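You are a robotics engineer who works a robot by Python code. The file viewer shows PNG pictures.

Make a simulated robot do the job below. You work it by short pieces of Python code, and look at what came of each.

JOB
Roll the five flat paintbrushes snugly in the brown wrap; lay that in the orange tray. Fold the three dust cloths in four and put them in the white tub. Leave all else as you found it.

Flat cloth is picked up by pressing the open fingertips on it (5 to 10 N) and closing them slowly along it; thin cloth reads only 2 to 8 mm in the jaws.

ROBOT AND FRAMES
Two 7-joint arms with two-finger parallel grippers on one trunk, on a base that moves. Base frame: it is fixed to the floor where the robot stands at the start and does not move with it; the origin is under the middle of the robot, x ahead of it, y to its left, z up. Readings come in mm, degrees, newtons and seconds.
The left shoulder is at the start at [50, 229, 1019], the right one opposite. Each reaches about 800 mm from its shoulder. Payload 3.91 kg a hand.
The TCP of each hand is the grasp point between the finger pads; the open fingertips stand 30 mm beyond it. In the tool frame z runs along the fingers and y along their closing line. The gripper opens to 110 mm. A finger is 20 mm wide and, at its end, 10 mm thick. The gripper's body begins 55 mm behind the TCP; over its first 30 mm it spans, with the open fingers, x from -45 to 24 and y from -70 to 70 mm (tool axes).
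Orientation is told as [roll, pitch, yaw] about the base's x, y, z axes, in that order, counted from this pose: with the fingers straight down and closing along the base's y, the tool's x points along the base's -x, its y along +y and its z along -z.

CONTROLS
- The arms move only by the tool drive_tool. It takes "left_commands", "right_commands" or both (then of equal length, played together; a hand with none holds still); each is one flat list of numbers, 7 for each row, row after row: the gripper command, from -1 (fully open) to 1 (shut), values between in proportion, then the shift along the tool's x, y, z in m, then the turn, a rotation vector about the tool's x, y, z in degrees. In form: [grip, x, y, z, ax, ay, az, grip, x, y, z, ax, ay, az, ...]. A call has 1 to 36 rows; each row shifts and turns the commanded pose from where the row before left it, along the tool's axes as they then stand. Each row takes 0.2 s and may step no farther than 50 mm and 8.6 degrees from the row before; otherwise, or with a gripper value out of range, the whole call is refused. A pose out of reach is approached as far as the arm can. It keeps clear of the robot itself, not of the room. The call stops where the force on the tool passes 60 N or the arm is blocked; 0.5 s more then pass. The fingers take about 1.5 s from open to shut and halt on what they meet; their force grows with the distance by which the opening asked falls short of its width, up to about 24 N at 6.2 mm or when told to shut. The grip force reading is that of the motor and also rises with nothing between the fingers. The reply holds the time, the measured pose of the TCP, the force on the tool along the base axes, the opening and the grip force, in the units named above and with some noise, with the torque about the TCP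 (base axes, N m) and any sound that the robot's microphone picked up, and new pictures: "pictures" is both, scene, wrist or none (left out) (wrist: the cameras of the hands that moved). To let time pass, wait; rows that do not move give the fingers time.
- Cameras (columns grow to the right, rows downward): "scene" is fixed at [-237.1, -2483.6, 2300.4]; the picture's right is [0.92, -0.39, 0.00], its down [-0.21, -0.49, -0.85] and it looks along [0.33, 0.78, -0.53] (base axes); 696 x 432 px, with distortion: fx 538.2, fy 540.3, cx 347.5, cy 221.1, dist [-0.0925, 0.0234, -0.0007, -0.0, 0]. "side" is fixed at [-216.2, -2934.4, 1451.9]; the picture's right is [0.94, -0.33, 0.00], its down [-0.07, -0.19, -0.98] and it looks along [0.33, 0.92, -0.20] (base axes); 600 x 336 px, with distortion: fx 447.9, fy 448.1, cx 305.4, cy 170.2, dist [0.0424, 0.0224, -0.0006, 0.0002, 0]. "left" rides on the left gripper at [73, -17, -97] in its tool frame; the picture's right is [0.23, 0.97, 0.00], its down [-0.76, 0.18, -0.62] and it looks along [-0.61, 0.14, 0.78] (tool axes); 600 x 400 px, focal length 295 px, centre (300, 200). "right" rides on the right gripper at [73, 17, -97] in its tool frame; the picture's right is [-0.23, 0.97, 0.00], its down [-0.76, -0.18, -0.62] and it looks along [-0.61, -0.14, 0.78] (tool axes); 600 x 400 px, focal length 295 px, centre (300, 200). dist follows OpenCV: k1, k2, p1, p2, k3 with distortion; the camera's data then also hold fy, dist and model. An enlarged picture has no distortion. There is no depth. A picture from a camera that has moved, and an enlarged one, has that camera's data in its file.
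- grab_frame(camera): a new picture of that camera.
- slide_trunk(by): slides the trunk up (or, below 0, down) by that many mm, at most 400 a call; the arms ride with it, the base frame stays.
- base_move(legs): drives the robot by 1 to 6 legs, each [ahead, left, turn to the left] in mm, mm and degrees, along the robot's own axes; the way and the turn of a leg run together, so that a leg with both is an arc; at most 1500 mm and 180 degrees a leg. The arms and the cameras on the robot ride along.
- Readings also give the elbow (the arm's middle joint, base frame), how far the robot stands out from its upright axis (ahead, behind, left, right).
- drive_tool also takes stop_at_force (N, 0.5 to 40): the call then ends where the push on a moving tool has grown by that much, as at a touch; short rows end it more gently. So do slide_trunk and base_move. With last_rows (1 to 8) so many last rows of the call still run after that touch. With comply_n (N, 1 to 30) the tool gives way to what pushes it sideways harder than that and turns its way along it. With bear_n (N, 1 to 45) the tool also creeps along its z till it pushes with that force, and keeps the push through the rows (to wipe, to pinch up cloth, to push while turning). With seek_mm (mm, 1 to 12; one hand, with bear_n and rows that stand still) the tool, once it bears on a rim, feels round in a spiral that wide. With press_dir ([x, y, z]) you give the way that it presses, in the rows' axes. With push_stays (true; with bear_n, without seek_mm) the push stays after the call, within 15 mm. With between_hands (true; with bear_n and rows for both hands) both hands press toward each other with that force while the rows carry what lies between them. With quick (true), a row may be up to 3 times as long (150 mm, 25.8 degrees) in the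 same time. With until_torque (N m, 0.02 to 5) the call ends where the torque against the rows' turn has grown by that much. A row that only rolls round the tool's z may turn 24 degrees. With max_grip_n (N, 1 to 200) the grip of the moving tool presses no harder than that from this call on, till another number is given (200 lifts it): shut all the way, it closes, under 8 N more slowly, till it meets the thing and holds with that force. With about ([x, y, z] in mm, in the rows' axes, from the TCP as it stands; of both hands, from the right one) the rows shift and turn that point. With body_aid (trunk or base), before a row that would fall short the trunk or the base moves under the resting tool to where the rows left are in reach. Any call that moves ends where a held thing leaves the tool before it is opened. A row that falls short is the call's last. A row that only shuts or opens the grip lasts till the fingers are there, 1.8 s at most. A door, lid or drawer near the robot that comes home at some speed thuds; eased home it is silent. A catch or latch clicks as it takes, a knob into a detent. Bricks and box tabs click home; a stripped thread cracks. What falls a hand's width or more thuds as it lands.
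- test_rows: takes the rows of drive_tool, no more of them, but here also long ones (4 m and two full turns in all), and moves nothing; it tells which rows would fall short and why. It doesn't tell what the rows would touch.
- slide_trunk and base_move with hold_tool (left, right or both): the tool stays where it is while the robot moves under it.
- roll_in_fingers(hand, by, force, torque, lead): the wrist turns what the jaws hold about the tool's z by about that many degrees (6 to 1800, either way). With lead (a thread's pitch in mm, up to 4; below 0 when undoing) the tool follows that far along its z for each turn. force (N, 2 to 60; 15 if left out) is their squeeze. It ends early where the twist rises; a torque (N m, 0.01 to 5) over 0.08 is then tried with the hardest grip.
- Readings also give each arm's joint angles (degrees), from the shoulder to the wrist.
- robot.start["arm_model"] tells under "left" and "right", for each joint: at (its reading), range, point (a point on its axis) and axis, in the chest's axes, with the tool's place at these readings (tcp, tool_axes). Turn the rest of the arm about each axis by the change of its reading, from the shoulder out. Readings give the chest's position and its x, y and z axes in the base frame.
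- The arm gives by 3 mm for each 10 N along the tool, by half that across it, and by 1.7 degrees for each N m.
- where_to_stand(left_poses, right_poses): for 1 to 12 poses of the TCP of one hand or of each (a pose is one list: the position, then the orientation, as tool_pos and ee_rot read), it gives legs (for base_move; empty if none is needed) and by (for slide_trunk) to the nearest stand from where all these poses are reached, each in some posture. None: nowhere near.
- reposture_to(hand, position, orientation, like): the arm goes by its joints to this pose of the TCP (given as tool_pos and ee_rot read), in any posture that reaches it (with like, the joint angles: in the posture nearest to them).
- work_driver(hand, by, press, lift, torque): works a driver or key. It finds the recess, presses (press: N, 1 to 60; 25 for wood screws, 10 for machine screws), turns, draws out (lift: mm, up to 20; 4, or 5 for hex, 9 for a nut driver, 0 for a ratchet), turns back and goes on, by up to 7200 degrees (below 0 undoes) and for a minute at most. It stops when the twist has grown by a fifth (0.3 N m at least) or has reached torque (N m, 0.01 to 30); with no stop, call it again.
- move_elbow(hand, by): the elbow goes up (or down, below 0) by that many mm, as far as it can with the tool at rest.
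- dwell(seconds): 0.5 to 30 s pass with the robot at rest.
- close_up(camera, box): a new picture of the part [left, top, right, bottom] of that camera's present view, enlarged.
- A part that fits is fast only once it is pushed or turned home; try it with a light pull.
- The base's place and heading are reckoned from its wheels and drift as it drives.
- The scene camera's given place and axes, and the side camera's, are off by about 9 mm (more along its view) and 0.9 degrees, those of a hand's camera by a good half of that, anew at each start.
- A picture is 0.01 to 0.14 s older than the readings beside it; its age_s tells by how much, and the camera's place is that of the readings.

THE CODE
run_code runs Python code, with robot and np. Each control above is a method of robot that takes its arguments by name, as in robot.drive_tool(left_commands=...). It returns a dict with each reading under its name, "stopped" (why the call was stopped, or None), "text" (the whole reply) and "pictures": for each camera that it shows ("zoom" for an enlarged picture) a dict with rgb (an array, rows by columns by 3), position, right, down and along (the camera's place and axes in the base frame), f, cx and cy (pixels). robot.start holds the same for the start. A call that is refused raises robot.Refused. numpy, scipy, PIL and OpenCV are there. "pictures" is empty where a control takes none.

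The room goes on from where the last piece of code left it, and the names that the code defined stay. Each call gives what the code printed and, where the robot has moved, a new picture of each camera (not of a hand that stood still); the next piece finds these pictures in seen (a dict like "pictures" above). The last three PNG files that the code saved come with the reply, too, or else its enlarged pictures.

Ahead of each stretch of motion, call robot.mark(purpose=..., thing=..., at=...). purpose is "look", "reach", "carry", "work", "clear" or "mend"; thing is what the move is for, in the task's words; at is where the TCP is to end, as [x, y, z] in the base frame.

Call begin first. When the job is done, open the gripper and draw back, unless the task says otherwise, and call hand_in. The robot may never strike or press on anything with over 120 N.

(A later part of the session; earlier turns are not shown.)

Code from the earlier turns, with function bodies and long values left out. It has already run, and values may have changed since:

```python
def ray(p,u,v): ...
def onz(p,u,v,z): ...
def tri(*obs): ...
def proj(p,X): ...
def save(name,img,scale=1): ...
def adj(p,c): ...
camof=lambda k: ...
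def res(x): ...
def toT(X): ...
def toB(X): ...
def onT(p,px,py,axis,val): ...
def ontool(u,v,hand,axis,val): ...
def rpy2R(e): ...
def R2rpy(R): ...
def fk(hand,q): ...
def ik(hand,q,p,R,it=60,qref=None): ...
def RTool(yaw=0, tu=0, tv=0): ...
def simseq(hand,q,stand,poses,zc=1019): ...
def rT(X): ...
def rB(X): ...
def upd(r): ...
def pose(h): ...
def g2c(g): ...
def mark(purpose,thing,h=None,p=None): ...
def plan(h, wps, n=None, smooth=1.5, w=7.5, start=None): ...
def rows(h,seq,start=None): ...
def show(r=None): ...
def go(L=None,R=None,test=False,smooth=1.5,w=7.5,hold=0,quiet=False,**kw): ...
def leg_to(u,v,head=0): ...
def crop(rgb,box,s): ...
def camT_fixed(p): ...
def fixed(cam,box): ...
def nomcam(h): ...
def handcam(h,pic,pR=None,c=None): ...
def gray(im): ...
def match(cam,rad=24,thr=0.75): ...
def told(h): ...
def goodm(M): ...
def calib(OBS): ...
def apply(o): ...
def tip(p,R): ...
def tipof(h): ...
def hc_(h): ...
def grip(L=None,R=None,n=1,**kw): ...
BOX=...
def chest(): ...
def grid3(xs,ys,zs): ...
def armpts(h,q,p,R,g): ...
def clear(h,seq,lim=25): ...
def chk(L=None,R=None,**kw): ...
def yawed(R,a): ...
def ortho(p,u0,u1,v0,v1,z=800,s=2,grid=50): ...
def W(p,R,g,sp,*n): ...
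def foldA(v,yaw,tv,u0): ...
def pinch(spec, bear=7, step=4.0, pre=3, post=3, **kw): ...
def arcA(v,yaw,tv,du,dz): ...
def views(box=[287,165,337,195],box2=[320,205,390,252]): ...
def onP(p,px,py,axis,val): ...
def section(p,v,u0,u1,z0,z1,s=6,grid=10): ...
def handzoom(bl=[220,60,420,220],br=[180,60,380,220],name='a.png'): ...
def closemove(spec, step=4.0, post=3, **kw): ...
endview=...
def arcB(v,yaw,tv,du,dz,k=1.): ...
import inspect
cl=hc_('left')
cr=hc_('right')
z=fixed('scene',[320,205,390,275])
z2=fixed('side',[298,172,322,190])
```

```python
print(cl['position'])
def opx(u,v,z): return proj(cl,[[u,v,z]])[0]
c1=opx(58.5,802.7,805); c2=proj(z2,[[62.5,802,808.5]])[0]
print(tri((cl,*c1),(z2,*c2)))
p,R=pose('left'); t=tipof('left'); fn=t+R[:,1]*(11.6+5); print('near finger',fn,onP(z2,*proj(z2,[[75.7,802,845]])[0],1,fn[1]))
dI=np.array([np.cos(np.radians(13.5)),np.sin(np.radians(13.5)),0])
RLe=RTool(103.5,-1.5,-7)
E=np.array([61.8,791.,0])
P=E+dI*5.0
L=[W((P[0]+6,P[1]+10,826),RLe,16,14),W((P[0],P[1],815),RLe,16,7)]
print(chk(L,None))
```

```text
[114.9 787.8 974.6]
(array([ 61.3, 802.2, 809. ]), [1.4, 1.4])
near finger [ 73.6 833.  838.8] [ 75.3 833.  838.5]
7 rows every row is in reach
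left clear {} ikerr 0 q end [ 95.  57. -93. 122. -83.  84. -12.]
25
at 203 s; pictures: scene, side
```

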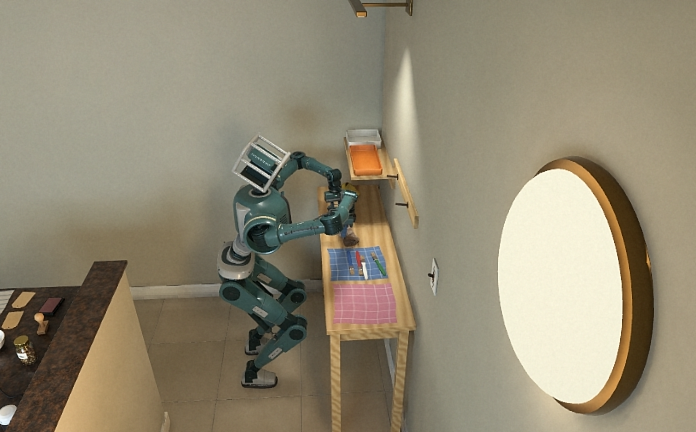

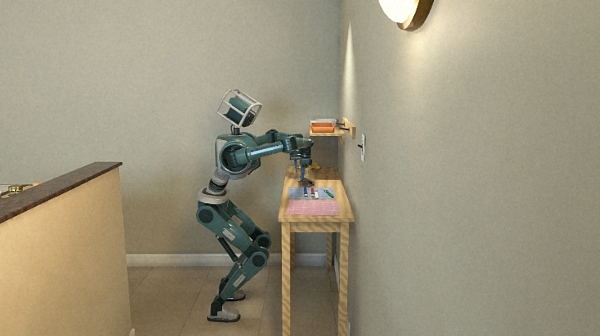

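```python
E=np.array([63.1,791.,0]); P=E+dI*4.5
L=[W((P[0]+5,P[1]+10,828),RLe,15,14),W((P[0],P[1],815),RLe,15,7)]
pR,RR=pose('right')
c=chk(L,[(pR,RR,0,10)])
if c>5:
    mark('reach','brown wrap','left',tip((P[0],P[1],803),RLe))
    go(L,None)
    cl=hc_('left')
    zl=robot.close_up(camera='left',box=[220,60,420,220])['pictures']['zoom']; save('a.png',zl['rgb'],1.5)
    z2=fixed('side',[298,172,322,190]); save('s2.png',section(z2,792,30,200,785,870,s=6))
```

```text
7 rows every row is in reach
left clear {} ikerr 0 q end [ 95.  56. -93. 122. -83.  84. -12.]
right clear {} ikerr 0 q end [ 106.   13. -101.   89.  -66.   85. -112.]
between hands (38, 'cam', 'body', 6)
left [ 67.8 796.1 844.9] z [-0.03, -0.12, -0.99] y [-0.97, -0.23, 0.06] gap 15.5 gf 0.0 F [ 0.1 -0.6 -0.3] elbow [ -73.8 1085.3 1032. ] q [ 94.  56. -92. 122. -83.  84. -12.]
right [116.1 614.  876.6] z [-0.14, -0.0, -0.99] y [-0.09, 1.0, 0.01] gap 2.2 gf 13.5 F [ 0.3 -0.1  0.4] elbow [  41.9  331.8 1098.1] q [ 106.   13. -101.   89.  -66.   85. -112.]
t 204.3 chest [-306.8  606.6 1018. ] stopped None
  > left joints allow a turn about the tool's z of: [160.0, -180.0]
  > stops so far: 1
at 204 s; pictures: scene, left, side, a.png, s2.png
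```

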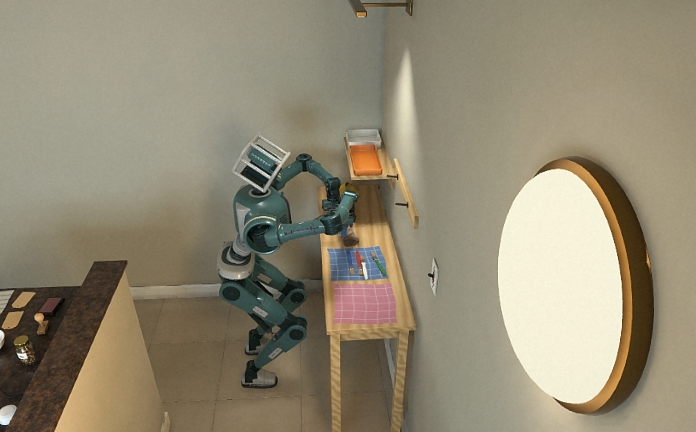

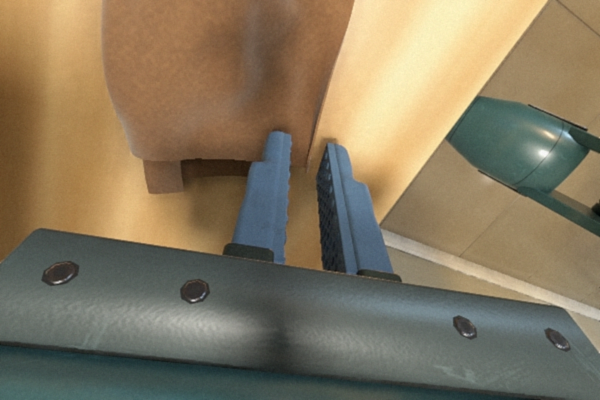

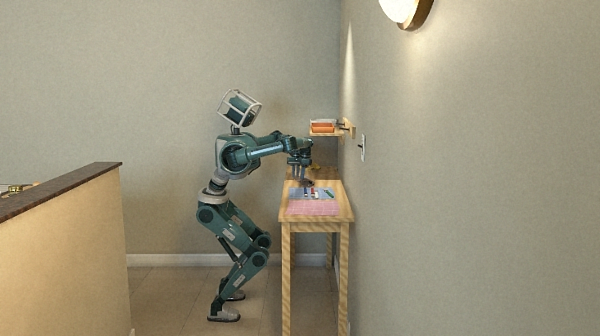

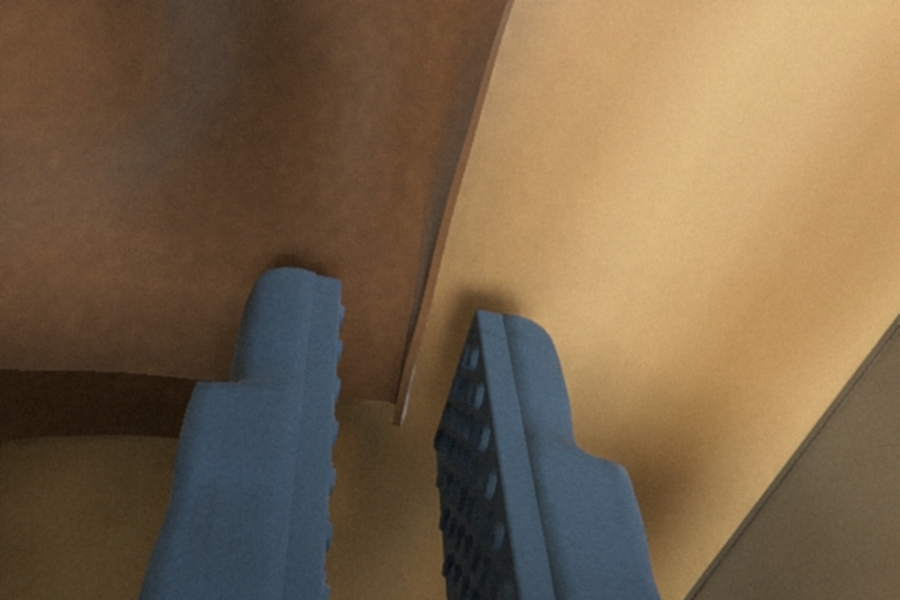

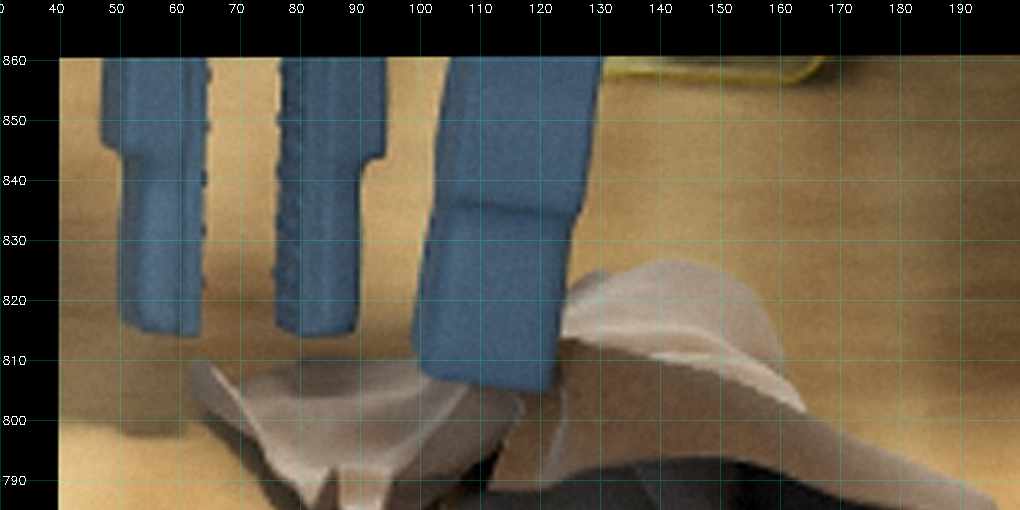

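```python
go([W((P[0]-0.3,P[1],803.5),RLe,15,6)],None,stop_at_force=6)
pinch({'left':dI},max_grip_n=15)
zl=robot.close_up(camera='left',box=[220,60,420,220])['pictures']['zoom']; save('a.png',zl['rgb'],1.5)
z2=fixed('side',[298,172,322,190]); save('s2.png',section(z2,792,30,200,785,870,s=6))
```

```text
left [ 68.5 795.3 834.1] z [-0.03, -0.12, -0.99] y [-0.97, -0.23, 0.06] gap 15.2 gf 0.1 F [-0.5 -0.6  1.5] elbow [ -72.5 1084.9 1027.1] q [ 93.  56. -93. 121. -84.  83. -12.]
right [116.  613.9 876.7] z [-0.14, -0.0, -0.99] y [-0.09, 1.0, 0.01] gap 2.2 gf 14.0 F [ 0.4 -0.1  0.6] elbow [  41.9  331.8 1098.1] q [ 106.   13. -101.   89.  -66.   85. -112.]
t 205.4 chest [-306.9  606.6 1018.1] stopped None
  > left joints allow a turn about the tool's z of: [160.0, -180.0]
  > stops so far: 1
left [ 74.  796.8 832.9] z [-0.02, -0.13, -0.99] y [-0.97, -0.23, 0.05] gap 0.0 gf 3.5 F [ 0.6 -0.4  6.6] elbow [ -72.  1083.9 1025.9] q [ 93.  56. -93. 120. -85.  83. -13.]
right [115.8 613.9 876.8] z [-0.14, -0.0, -0.99] y [-0.09, 1.0, 0.01] gap 2.2 gf 13.8 F [ 0.4 -0.1  0.3] elbow [  41.9  331.8 1098.1] q [ 106.   13. -101.   89.  -66.   85. -112.]
t 207.4 chest [-307.   606.5 1018.1] stopped None
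  > left joints allow a turn about the tool's z of: [160.0, -180.0]
  > stops so far: 1
left tip [ 73.4 793.1 803.2]
at 207 s; pictures: scene, left, side, a.png, s2.png
```

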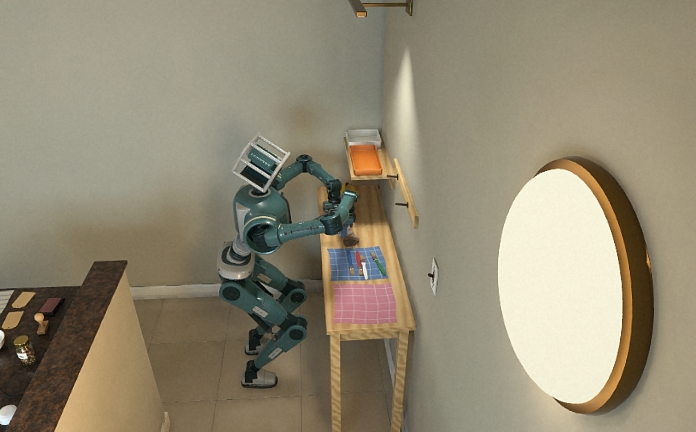

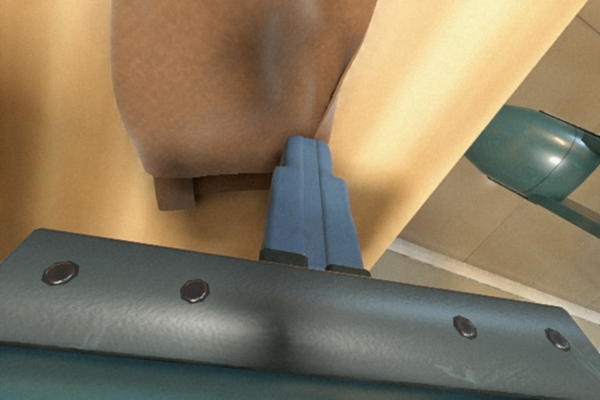

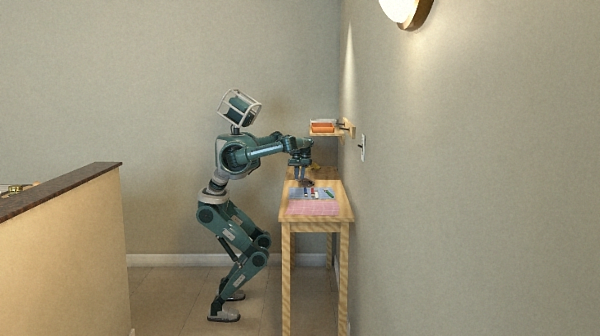

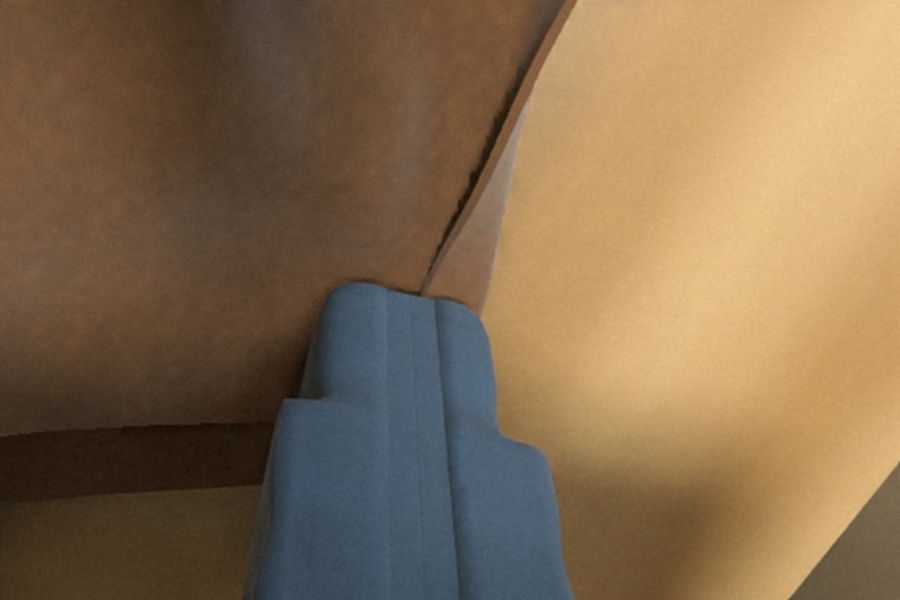

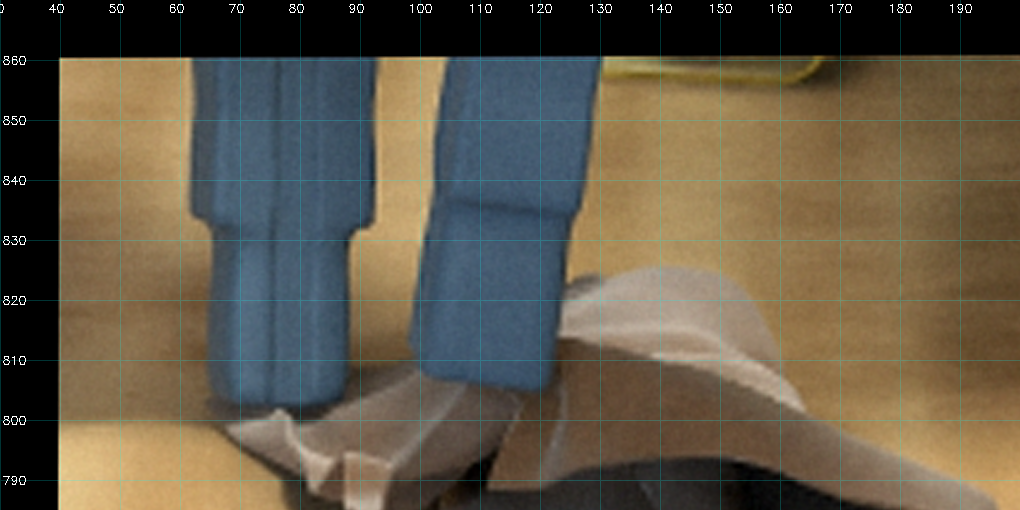

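```python
mark('work','brown wrap','left',tip((80,796,822),RLe))
go([W((80,796,824),RLe,0,8)],None)
zl=robot.close_up(camera='left',box=[220,60,420,220])['pictures']['zoom']; save('a.png',zl['rgb'],1.5)
z2=fixed('side',[298,172,322,190]); save('s2.png',section(z2,792,30,200,785,870,s=6))
```

```text
left [ 81.  799.1 850.3] z [-0.03, -0.12, -0.99] y [-0.97, -0.23, 0.05] gap 0.0 gf 3.0 F [ 0.3 -0.5 -0.4] elbow [ -69.6 1082.6 1031.9] q [ 94.  56. -92. 119. -82.  85. -14.]
right [116.1 614.  876.8] z [-0.14, -0.0, -0.99] y [-0.09, 1.0, 0.01] gap 2.2 gf 13.2 F [ 0.5 -0.   0.3] elbow [  41.9  331.8 1098.1] q [ 106.   13. -101.   89.  -66.   85. -112.]
t 208.9 chest [-306.8  606.6 1018. ] stopped None
  > left joints allow a turn about the tool's z of: [150.0, -190.0]
  > stops so far: 1
at 209 s; pictures: scene, left, side, a.png, s2.png
```

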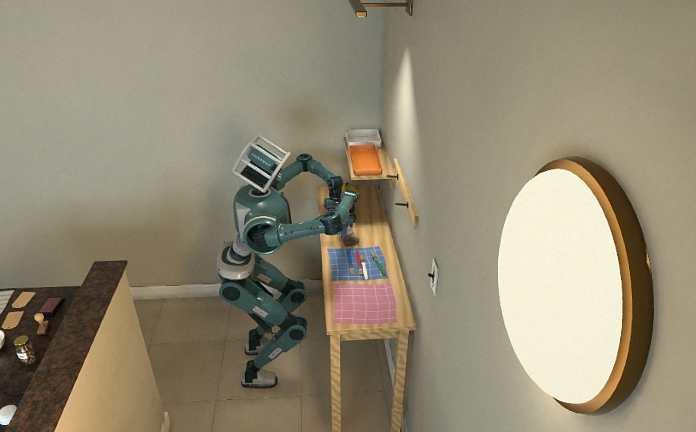

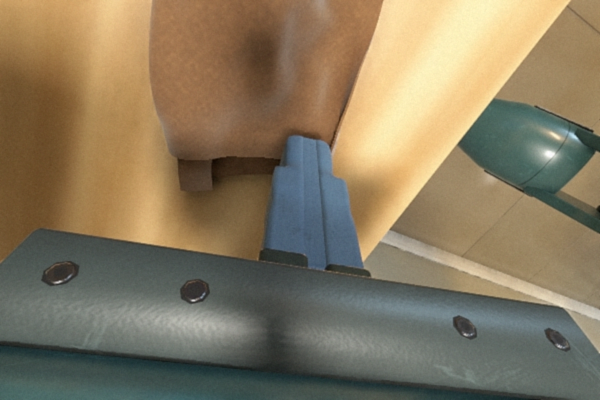

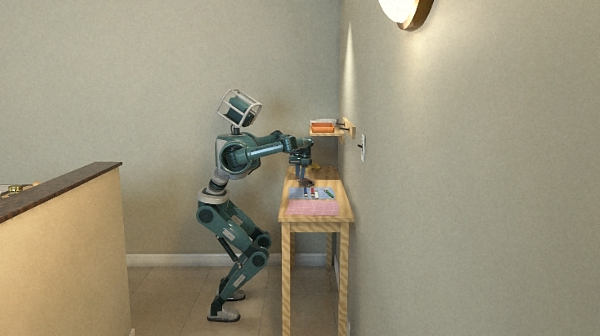

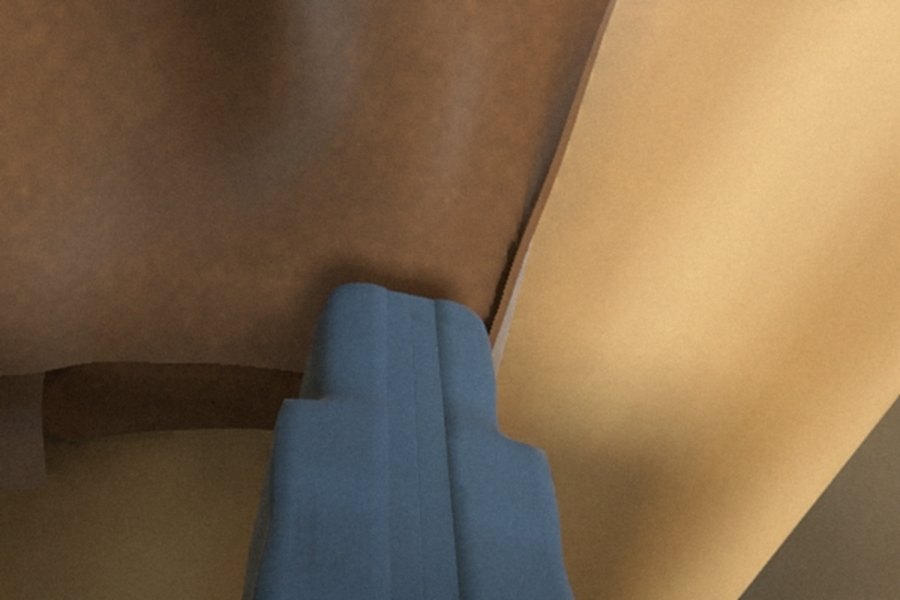

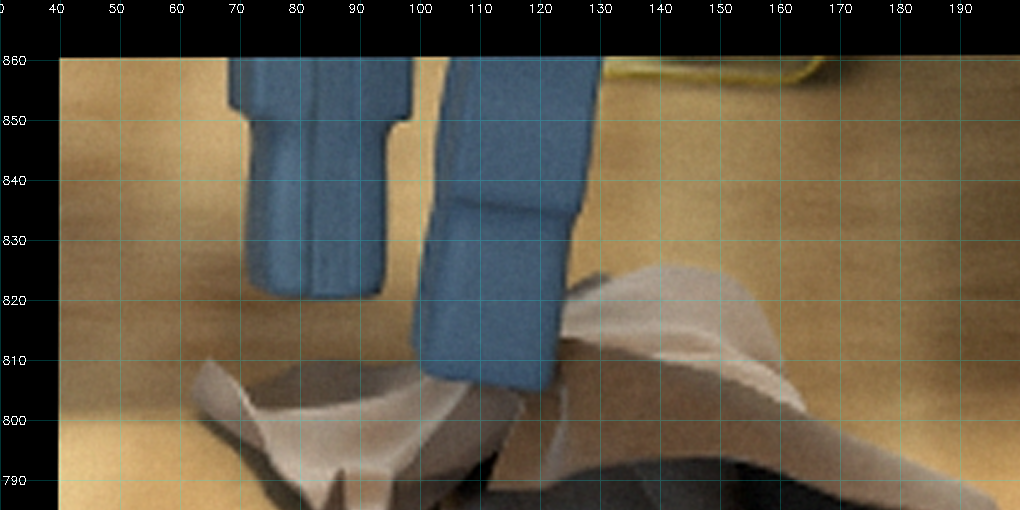

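```python
zlc=handcam('left',zl)
for px in [(612,5),(575,110),(530,230),(492,330)]:
    print(onz(zlc,px[0]/1.5,px[1]/1.5,809.5))
RLe=RTool(103.5,-1,-4)
P=np.array([64.5,795.,0])
L=[W((P[0]+2,P[1],821),RLe,15,7,3),W((P[0],P[1],813),RLe,15,6)]
c=chk(L,[(pR,RR,0,10)])
if c>5:
    mark('mend','brown wrap','left',tip((P[0],P[1],804),RLe))
    go(L,None)
    zl=robot.close_up(camera='left',box=[220,60,420,220])['pictures']['zoom']; save('a.png',zl['rgb'],1.5)
    z2=fixed('side',[298,172,322,190]); save('s2.png',section(z2,795,30,200,785,870,s=6))
```

```text
[ 73.6 747.3 809.5]
[ 71.2 759.6 809.5]
[ 68.5 775.3 809.5]
[ 66.1 789.9 809.5]
6 rows every row is in reach
left clear {} ikerr 0 q end [ 95.  55. -93. 123. -85.  86. -10.]
right clear {} ikerr 0 q end [ 106.   13. -101.   89.  -66.   85. -112.]
between hands (34, 'cam', 'body', 3)
left [ 65.1 797.5 842.8] z [-0.02, -0.07, -1.0] y [-0.97, -0.23, 0.04] gap 14.6 gf 0.1 F [-0.2 -0.7 -0.6] elbow [ -69.3 1081.6 1031. ] q [ 94.  56. -92. 122. -84.  86. -10.]
right [116.  614.  876.7] z [-0.14, -0.0, -0.99] y [-0.09, 1.0, 0.01] gap 2.2 gf 13.7 F [ 0.2 -0.   0.5] elbow [  41.9  331.8 1098.1] q [ 106.   13. -101.   89.  -66.   85. -112.]
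t 210.5 chest [-306.8  606.6 1018. ] stopped None
  > left joints allow a turn about the tool's z of: [160.0, -180.0]
  > stops so far: 1
at 210 s; pictures: scene, left, side, a.png, s2.png
```

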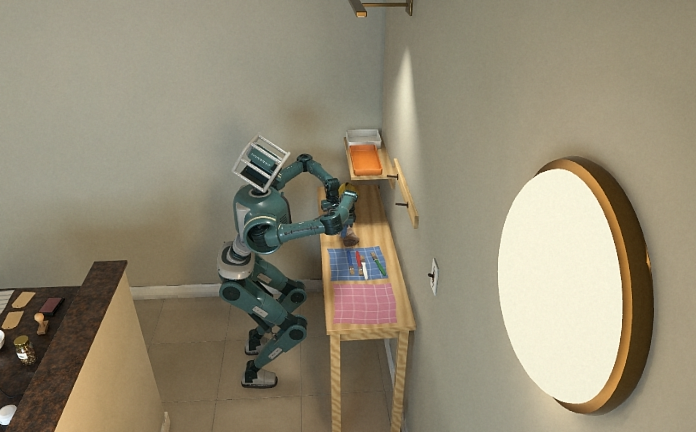

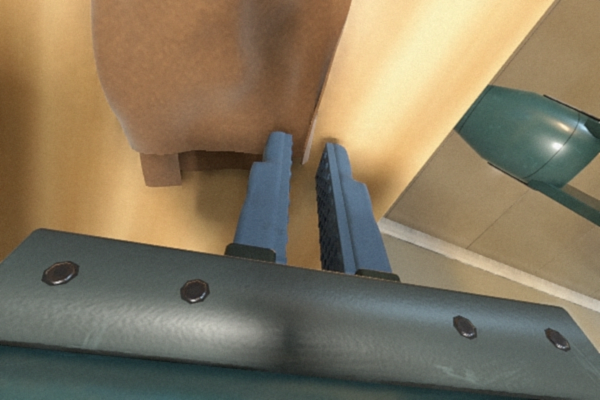

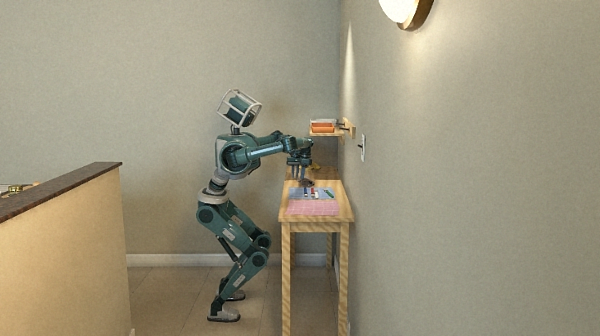

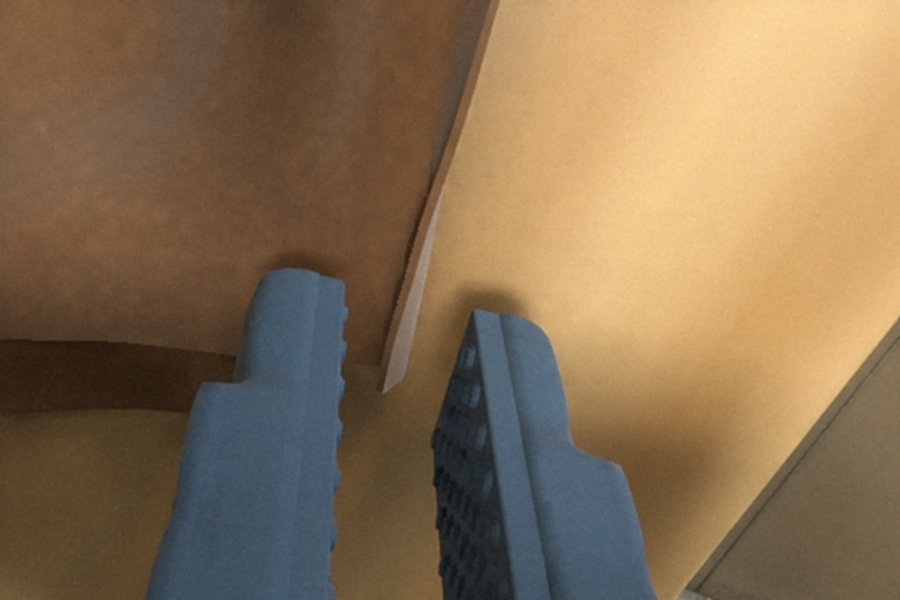

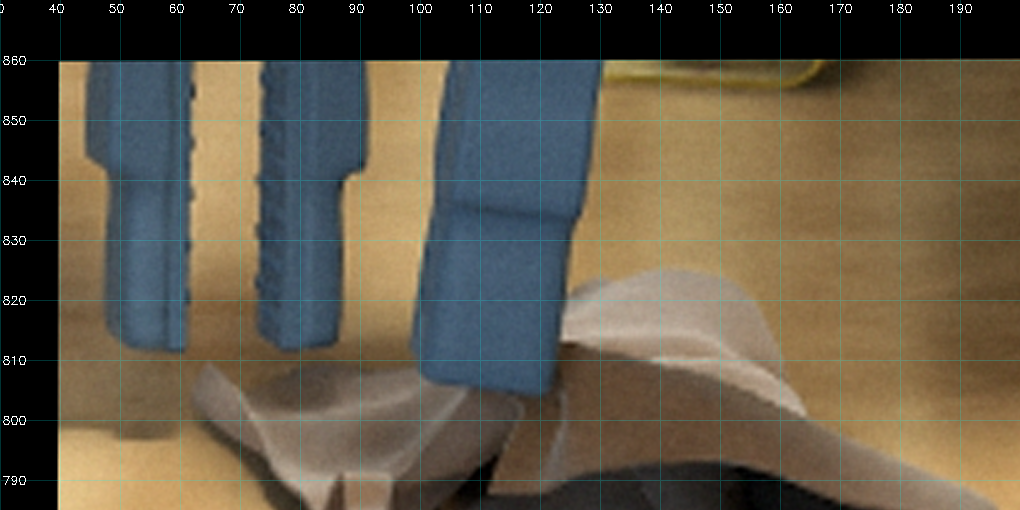

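```python
go([W((P[0]-0.5,P[1],802.8),RLe,15,6)],None,stop_at_force=4)
print(tipof('left'))
closemove({'left':((0,0,0),0)},max_grip_n=15)
zl=robot.close_up(camera='left',box=[220,60,420,220])['pictures']['zoom']; save('a.png',zl['rgb'],1.5)
z2=fixed('side',[298,172,322,190]); save('s2.png',section(z2,795,30,200,785,870,s=6))
```

```text
left [ 63.7 797.  833.3] z [-0.02, -0.07, -1.0] y [-0.97, -0.23, 0.03] gap 14.6 gf 0.1 F [ 0.1 -0.6  0.2] elbow [ -68.5 1082.  1028. ] q [ 93.  55. -93. 123. -86.  86. -10.]
right [116.  614.  876.7] z [-0.14, -0.0, -0.99] y [-0.09, 1.0, 0.01] gap 2.2 gf 13.5 F [ 0.2 -0.   0.5] elbow [  41.9  331.8 1098.1] q [ 106.   13. -101.   89.  -66.   85. -112.]
t 211.8 chest [-306.8  606.6 1018.1] stopped None
  > left joints allow a turn about the tool's z of: [160.0, -180.0]
  > stops so far: 1
[ 63.2 795.  803.4]
left [ 63.7 797.  833.3] z [-0.02, -0.07, -1.0] y [-0.97, -0.23, 0.03] gap 1.9 gf 15.1 F [ 0.  -0.7 -0.2] elbow [ -68.5 1082.  1028. ] q [ 93.  55. -93. 123. -86.  86. -10.]
right [116.  614.  876.7] z [-0.14, -0.0, -0.99] y [-0.09, 1.0, 0.01] gap 2.2 gf 13.8 F [ 0.4 -0.1  0.6] elbow [  41.9  331.8 1098.1] q [ 106.   13. -101.   89.  -66.   85. -112.]
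t 213.3 chest [-306.8  606.6 1018. ] stopped None
  > left joints allow a turn about the tool's z of: [160.0, -180.0]
  > stops so far: 1
left tip [ 63.2 795.  803.4]
at 213 s; pictures: scene, left, side, a.png, s2.png
```

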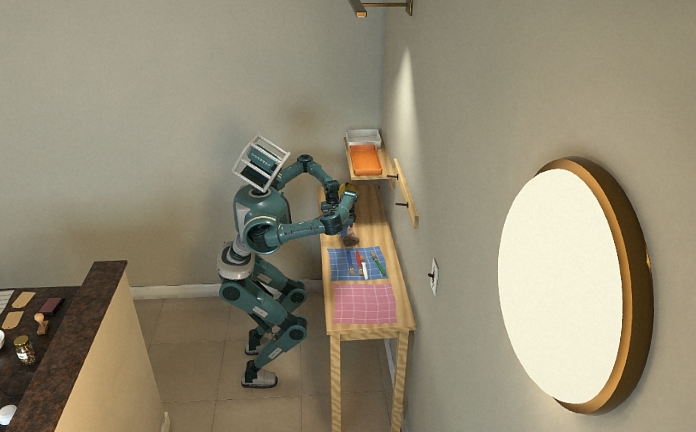

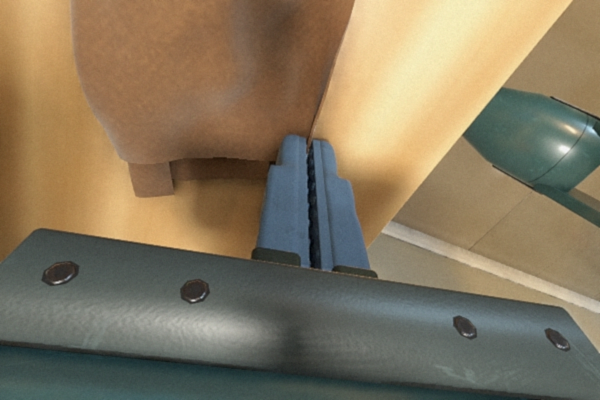

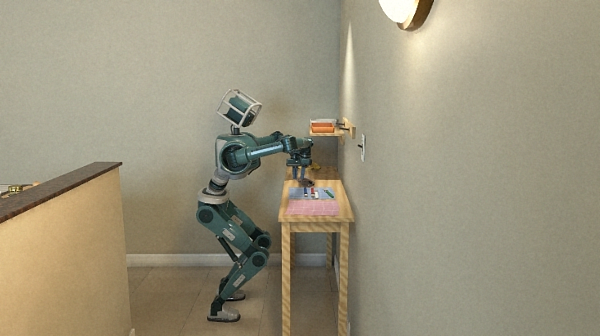

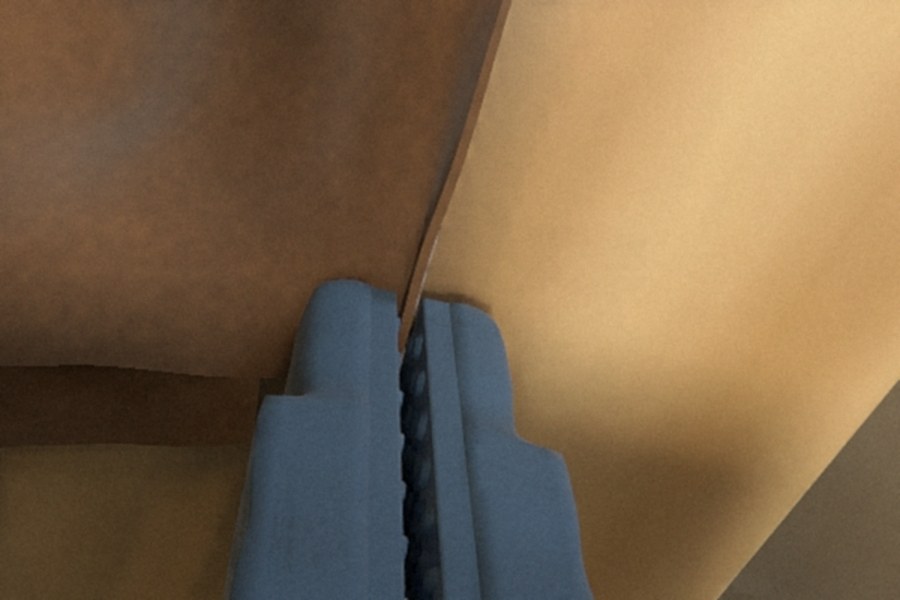

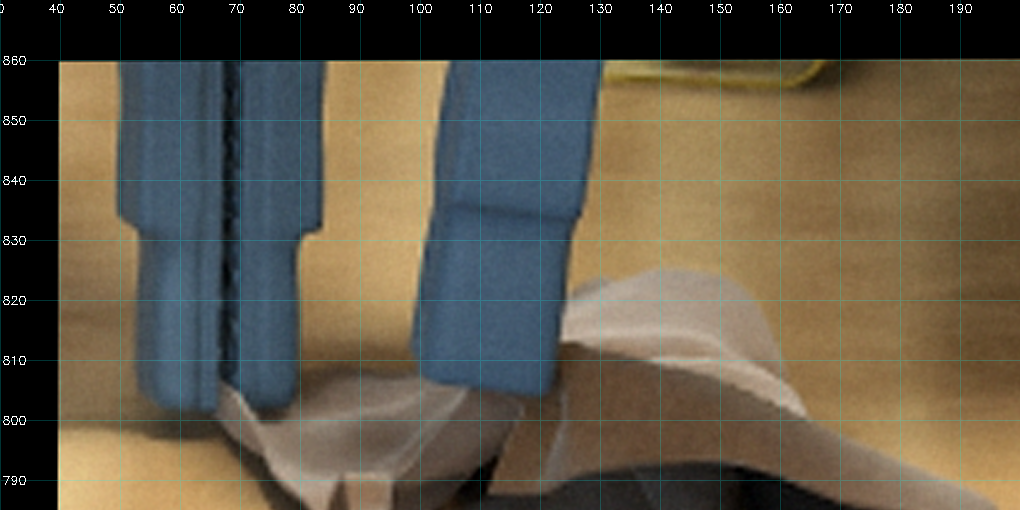

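```python
L=[W((70,799,826),RTool(103,4,-5),0,12),W((90,808,852),RTool(102,22,-5),0,12),W((135,822,870),RTool(100,35,-5),0,12),W((175,832,868),RTool(98,38,-5),0,12)]
Rr=[W((118,613,852),RTool(5,-6,0),0,12),W((135,614,862),RTool(5,0,0),0,12),W((175,617,874),RTool(5,10,0),0,12),W((213,620,870),RTool(4,16,0),0,12)]
c=chk(L,Rr)
if c>5:
    mark('mend','brown wrap','left',L[-1][0])
    go(L,Rr)
    z=fixed('side',[288,165,330,195]); z3=fixed('scene',[320,205,390,275]); save('s.png',z['rgb'],1.5); save('s2.png',z3['rgb'],1.2)
```

```text
13 rows every row is in reach
left clear {} ikerr 0 q end [  95.   66.  -92.  129. -119.   70.  -16.]
right clear {} ikerr 0 q end [ 111.   10. -105.   85.  -84.   76. -110.]
between hands (36, 'cam', 'body', 0)
left [157.7 833.  891. ] z [0.61, -0.09, -0.79] y [-0.79, -0.14, -0.6] gap 1.9 gf 14.6 F [ 0.8 -5.3 -0.2] elbow [-113.8 1110.8 1031. ] q [  95.   65.  -91.  128. -118.   70.  -16.]
right [204.5 621.8 899. ] z [0.27, 0.01, -0.96] y [-0.07, 1.0, -0.01] gap 2.2 gf 14.0 F [-0.7  4.9  0. ] elbow [  37.2  343.9 1118. ] q [ 110.   10. -104.   85.  -84.   76. -110.]
t 216.3 chest [-306.9  606.7 1017.3] stopped None
  > left joints allow a turn about the tool's z of: [160.0, -190.0]
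  > right joints allow a turn about the tool's z of: [300.0, -60.0]
  > stops so far: 1
at 216 s; pictures: scene, right, left, side, s.png, s2.png
```

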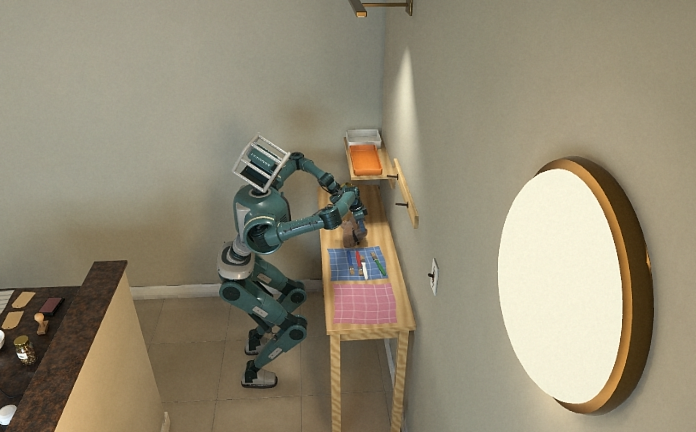

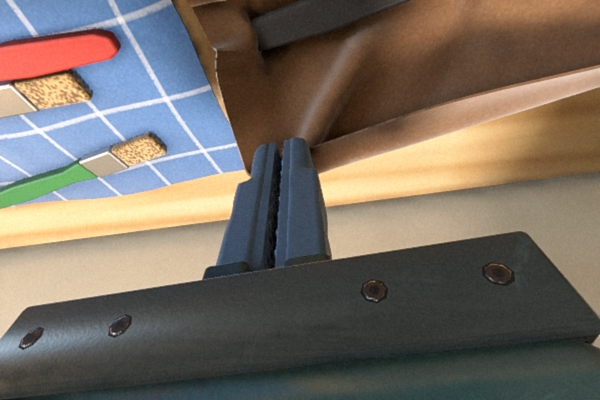

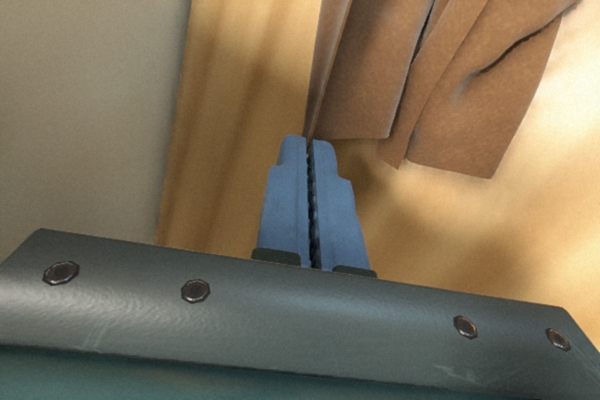

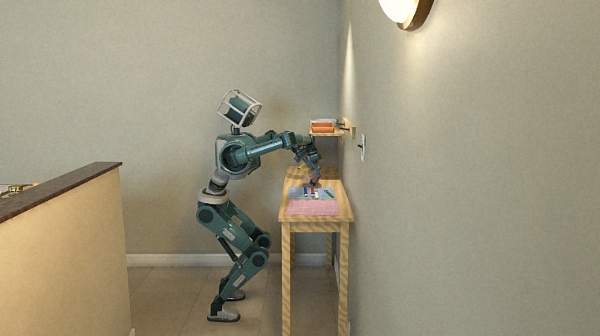

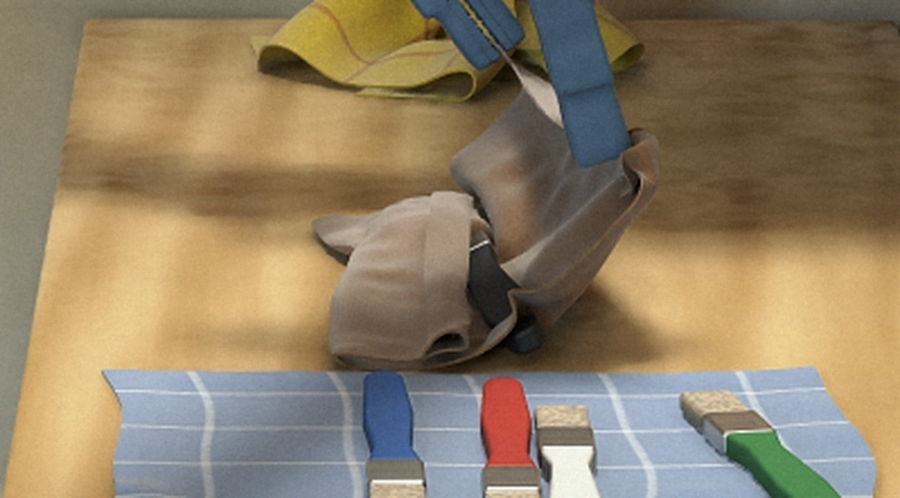

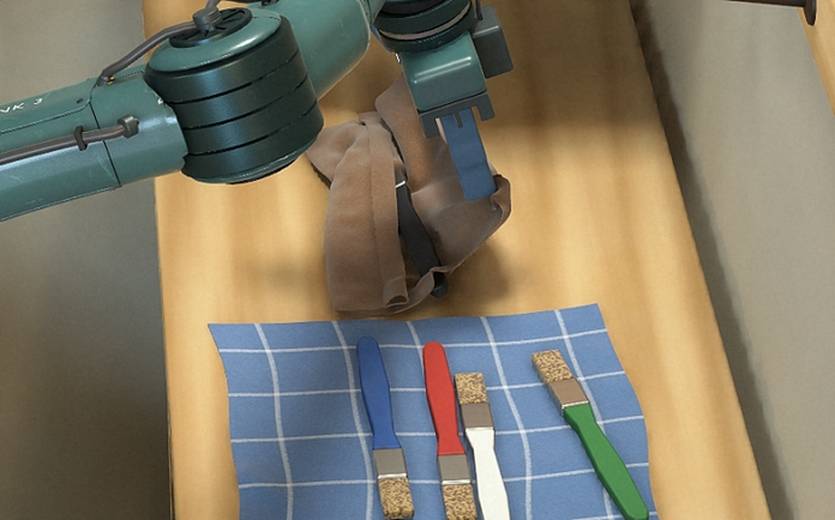

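```python
L=[W((215,835,852),RTool(96,38,-5),0,12),W((250,841,830),RTool(93,34,-5),0,12),W((280,847,817),RTool(91,30,-5),0,12),W((300,850,811),RTool(90,28,-5),0,10)]
Rr=[W((238,628,856),RTool(3,20,0),0,12),W((260,634,834),RTool(2,22,0),0,12),W((280,640,819),RTool(1,22,0),0,12),W((295,643,812),RTool(0,22,0),0,10)]
c=chk(L,Rr)
if c>5:
    mark('mend','brown wrap','left',L[-1][0])
    go(L,Rr)
    z=fixed('side',[288,165,330,195]); z3=fixed('scene',[320,205,390,275]); save('s.png',z['rgb'],1.5); save('s2.png',z3['rgb'],1.2)
```

```text
14 rows every row is in reach
left clear {} ikerr 0 q end [  91.   48.  -94.   91. -105.   63.  -45.]
right clear {} ikerr 0 q end [ 101.    1. -109.   65.  -92.   68. -113.]
between hands (54, 'cam', 'body', 9)
left [285.7 854.2 837.4] z [0.47, -0.08, -0.88] y [-0.88, -0.0, -0.47] gap 1.9 gf 14.8 F [ 0.  -3.3 -0.4] elbow [ -41.  1057.4 1018.9] q [  91.   49.  -94.   91. -106.   63.  -45.]
right [285.  641.1 839.5] z [0.38, -0.01, -0.93] y [-0.0, 1.0, -0.01] gap 2.2 gf 13.7 F [0.3 2.8 0.1] elbow [  50.7  393.9 1070.9] q [ 101.    1. -109.   65.  -93.   68. -113.]
t 219.6 chest [-306.9  606.6 1018.6] stopped None
  > left joints allow a turn about the tool's z of: [130.0, -220.0]
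  > right joints allow a turn about the tool's z of: [280.0, -50.0]
  > stops so far: 1
at 220 s; pictures: scene, right, left, side, s.png, s2.png
```

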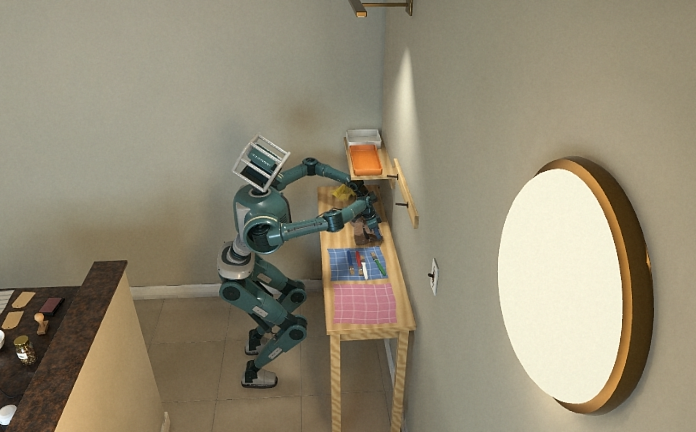

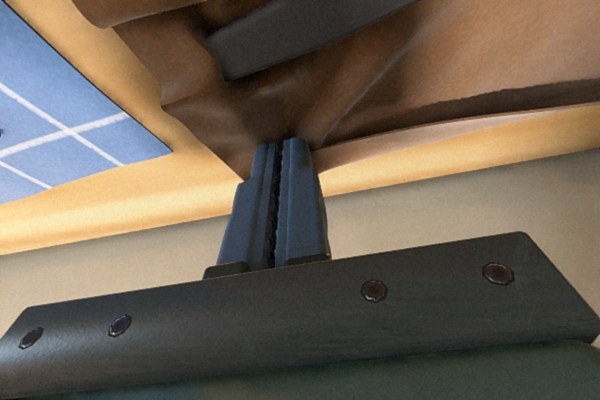

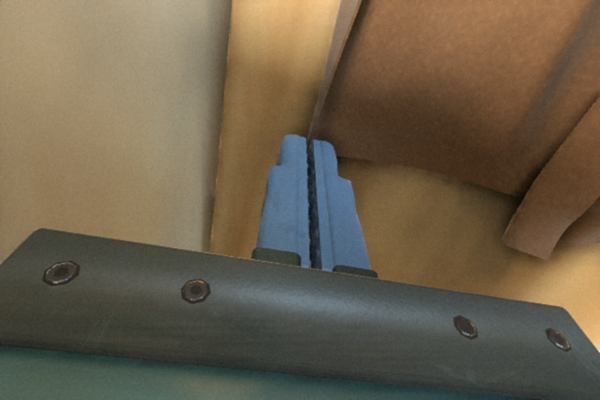

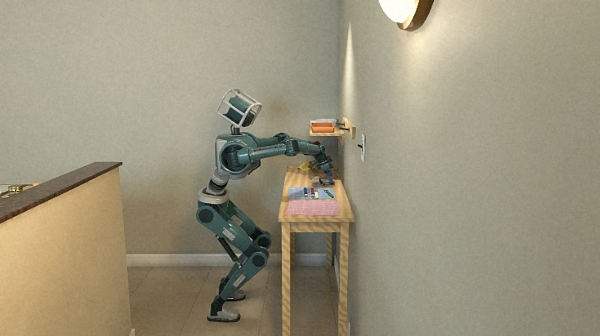

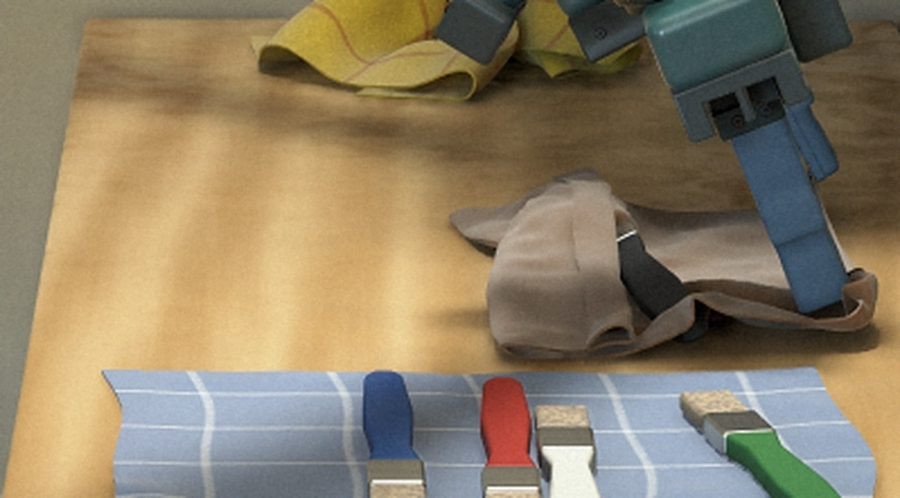

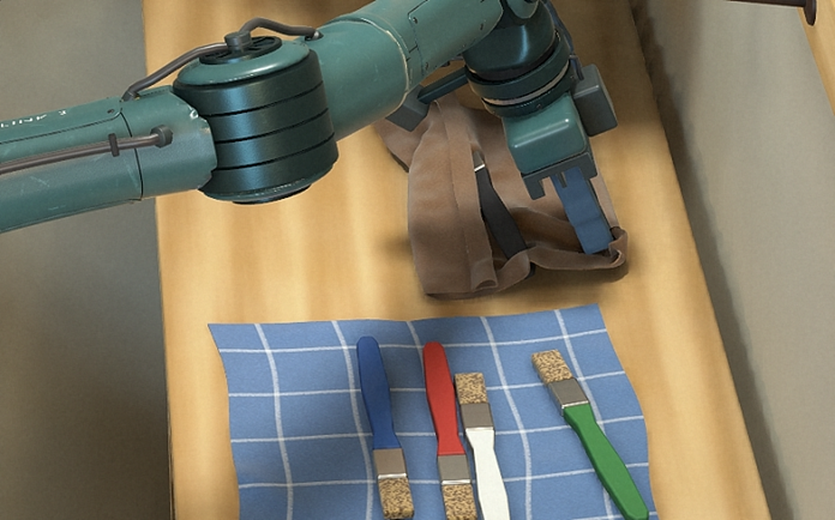

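```python
cl=hc_('left'); cr=hc_('right')
save('a.png',np.hstack([ortho(cl,100,340,740,900,z=808,s=4,grid=20),ortho(cr,100,340,580,780,z=808,s=4,grid=20)]))
z3=fixed('scene',[345,212,380,250]); save('s2.png',z3['rgb'],1.5)
z=fixed('side',[304,172,332,190]); save('s.png',section(z,620,130,330,785,870,s=6))
```

```text
at 220 s; pictures: a.png, s2.png, s.png
```

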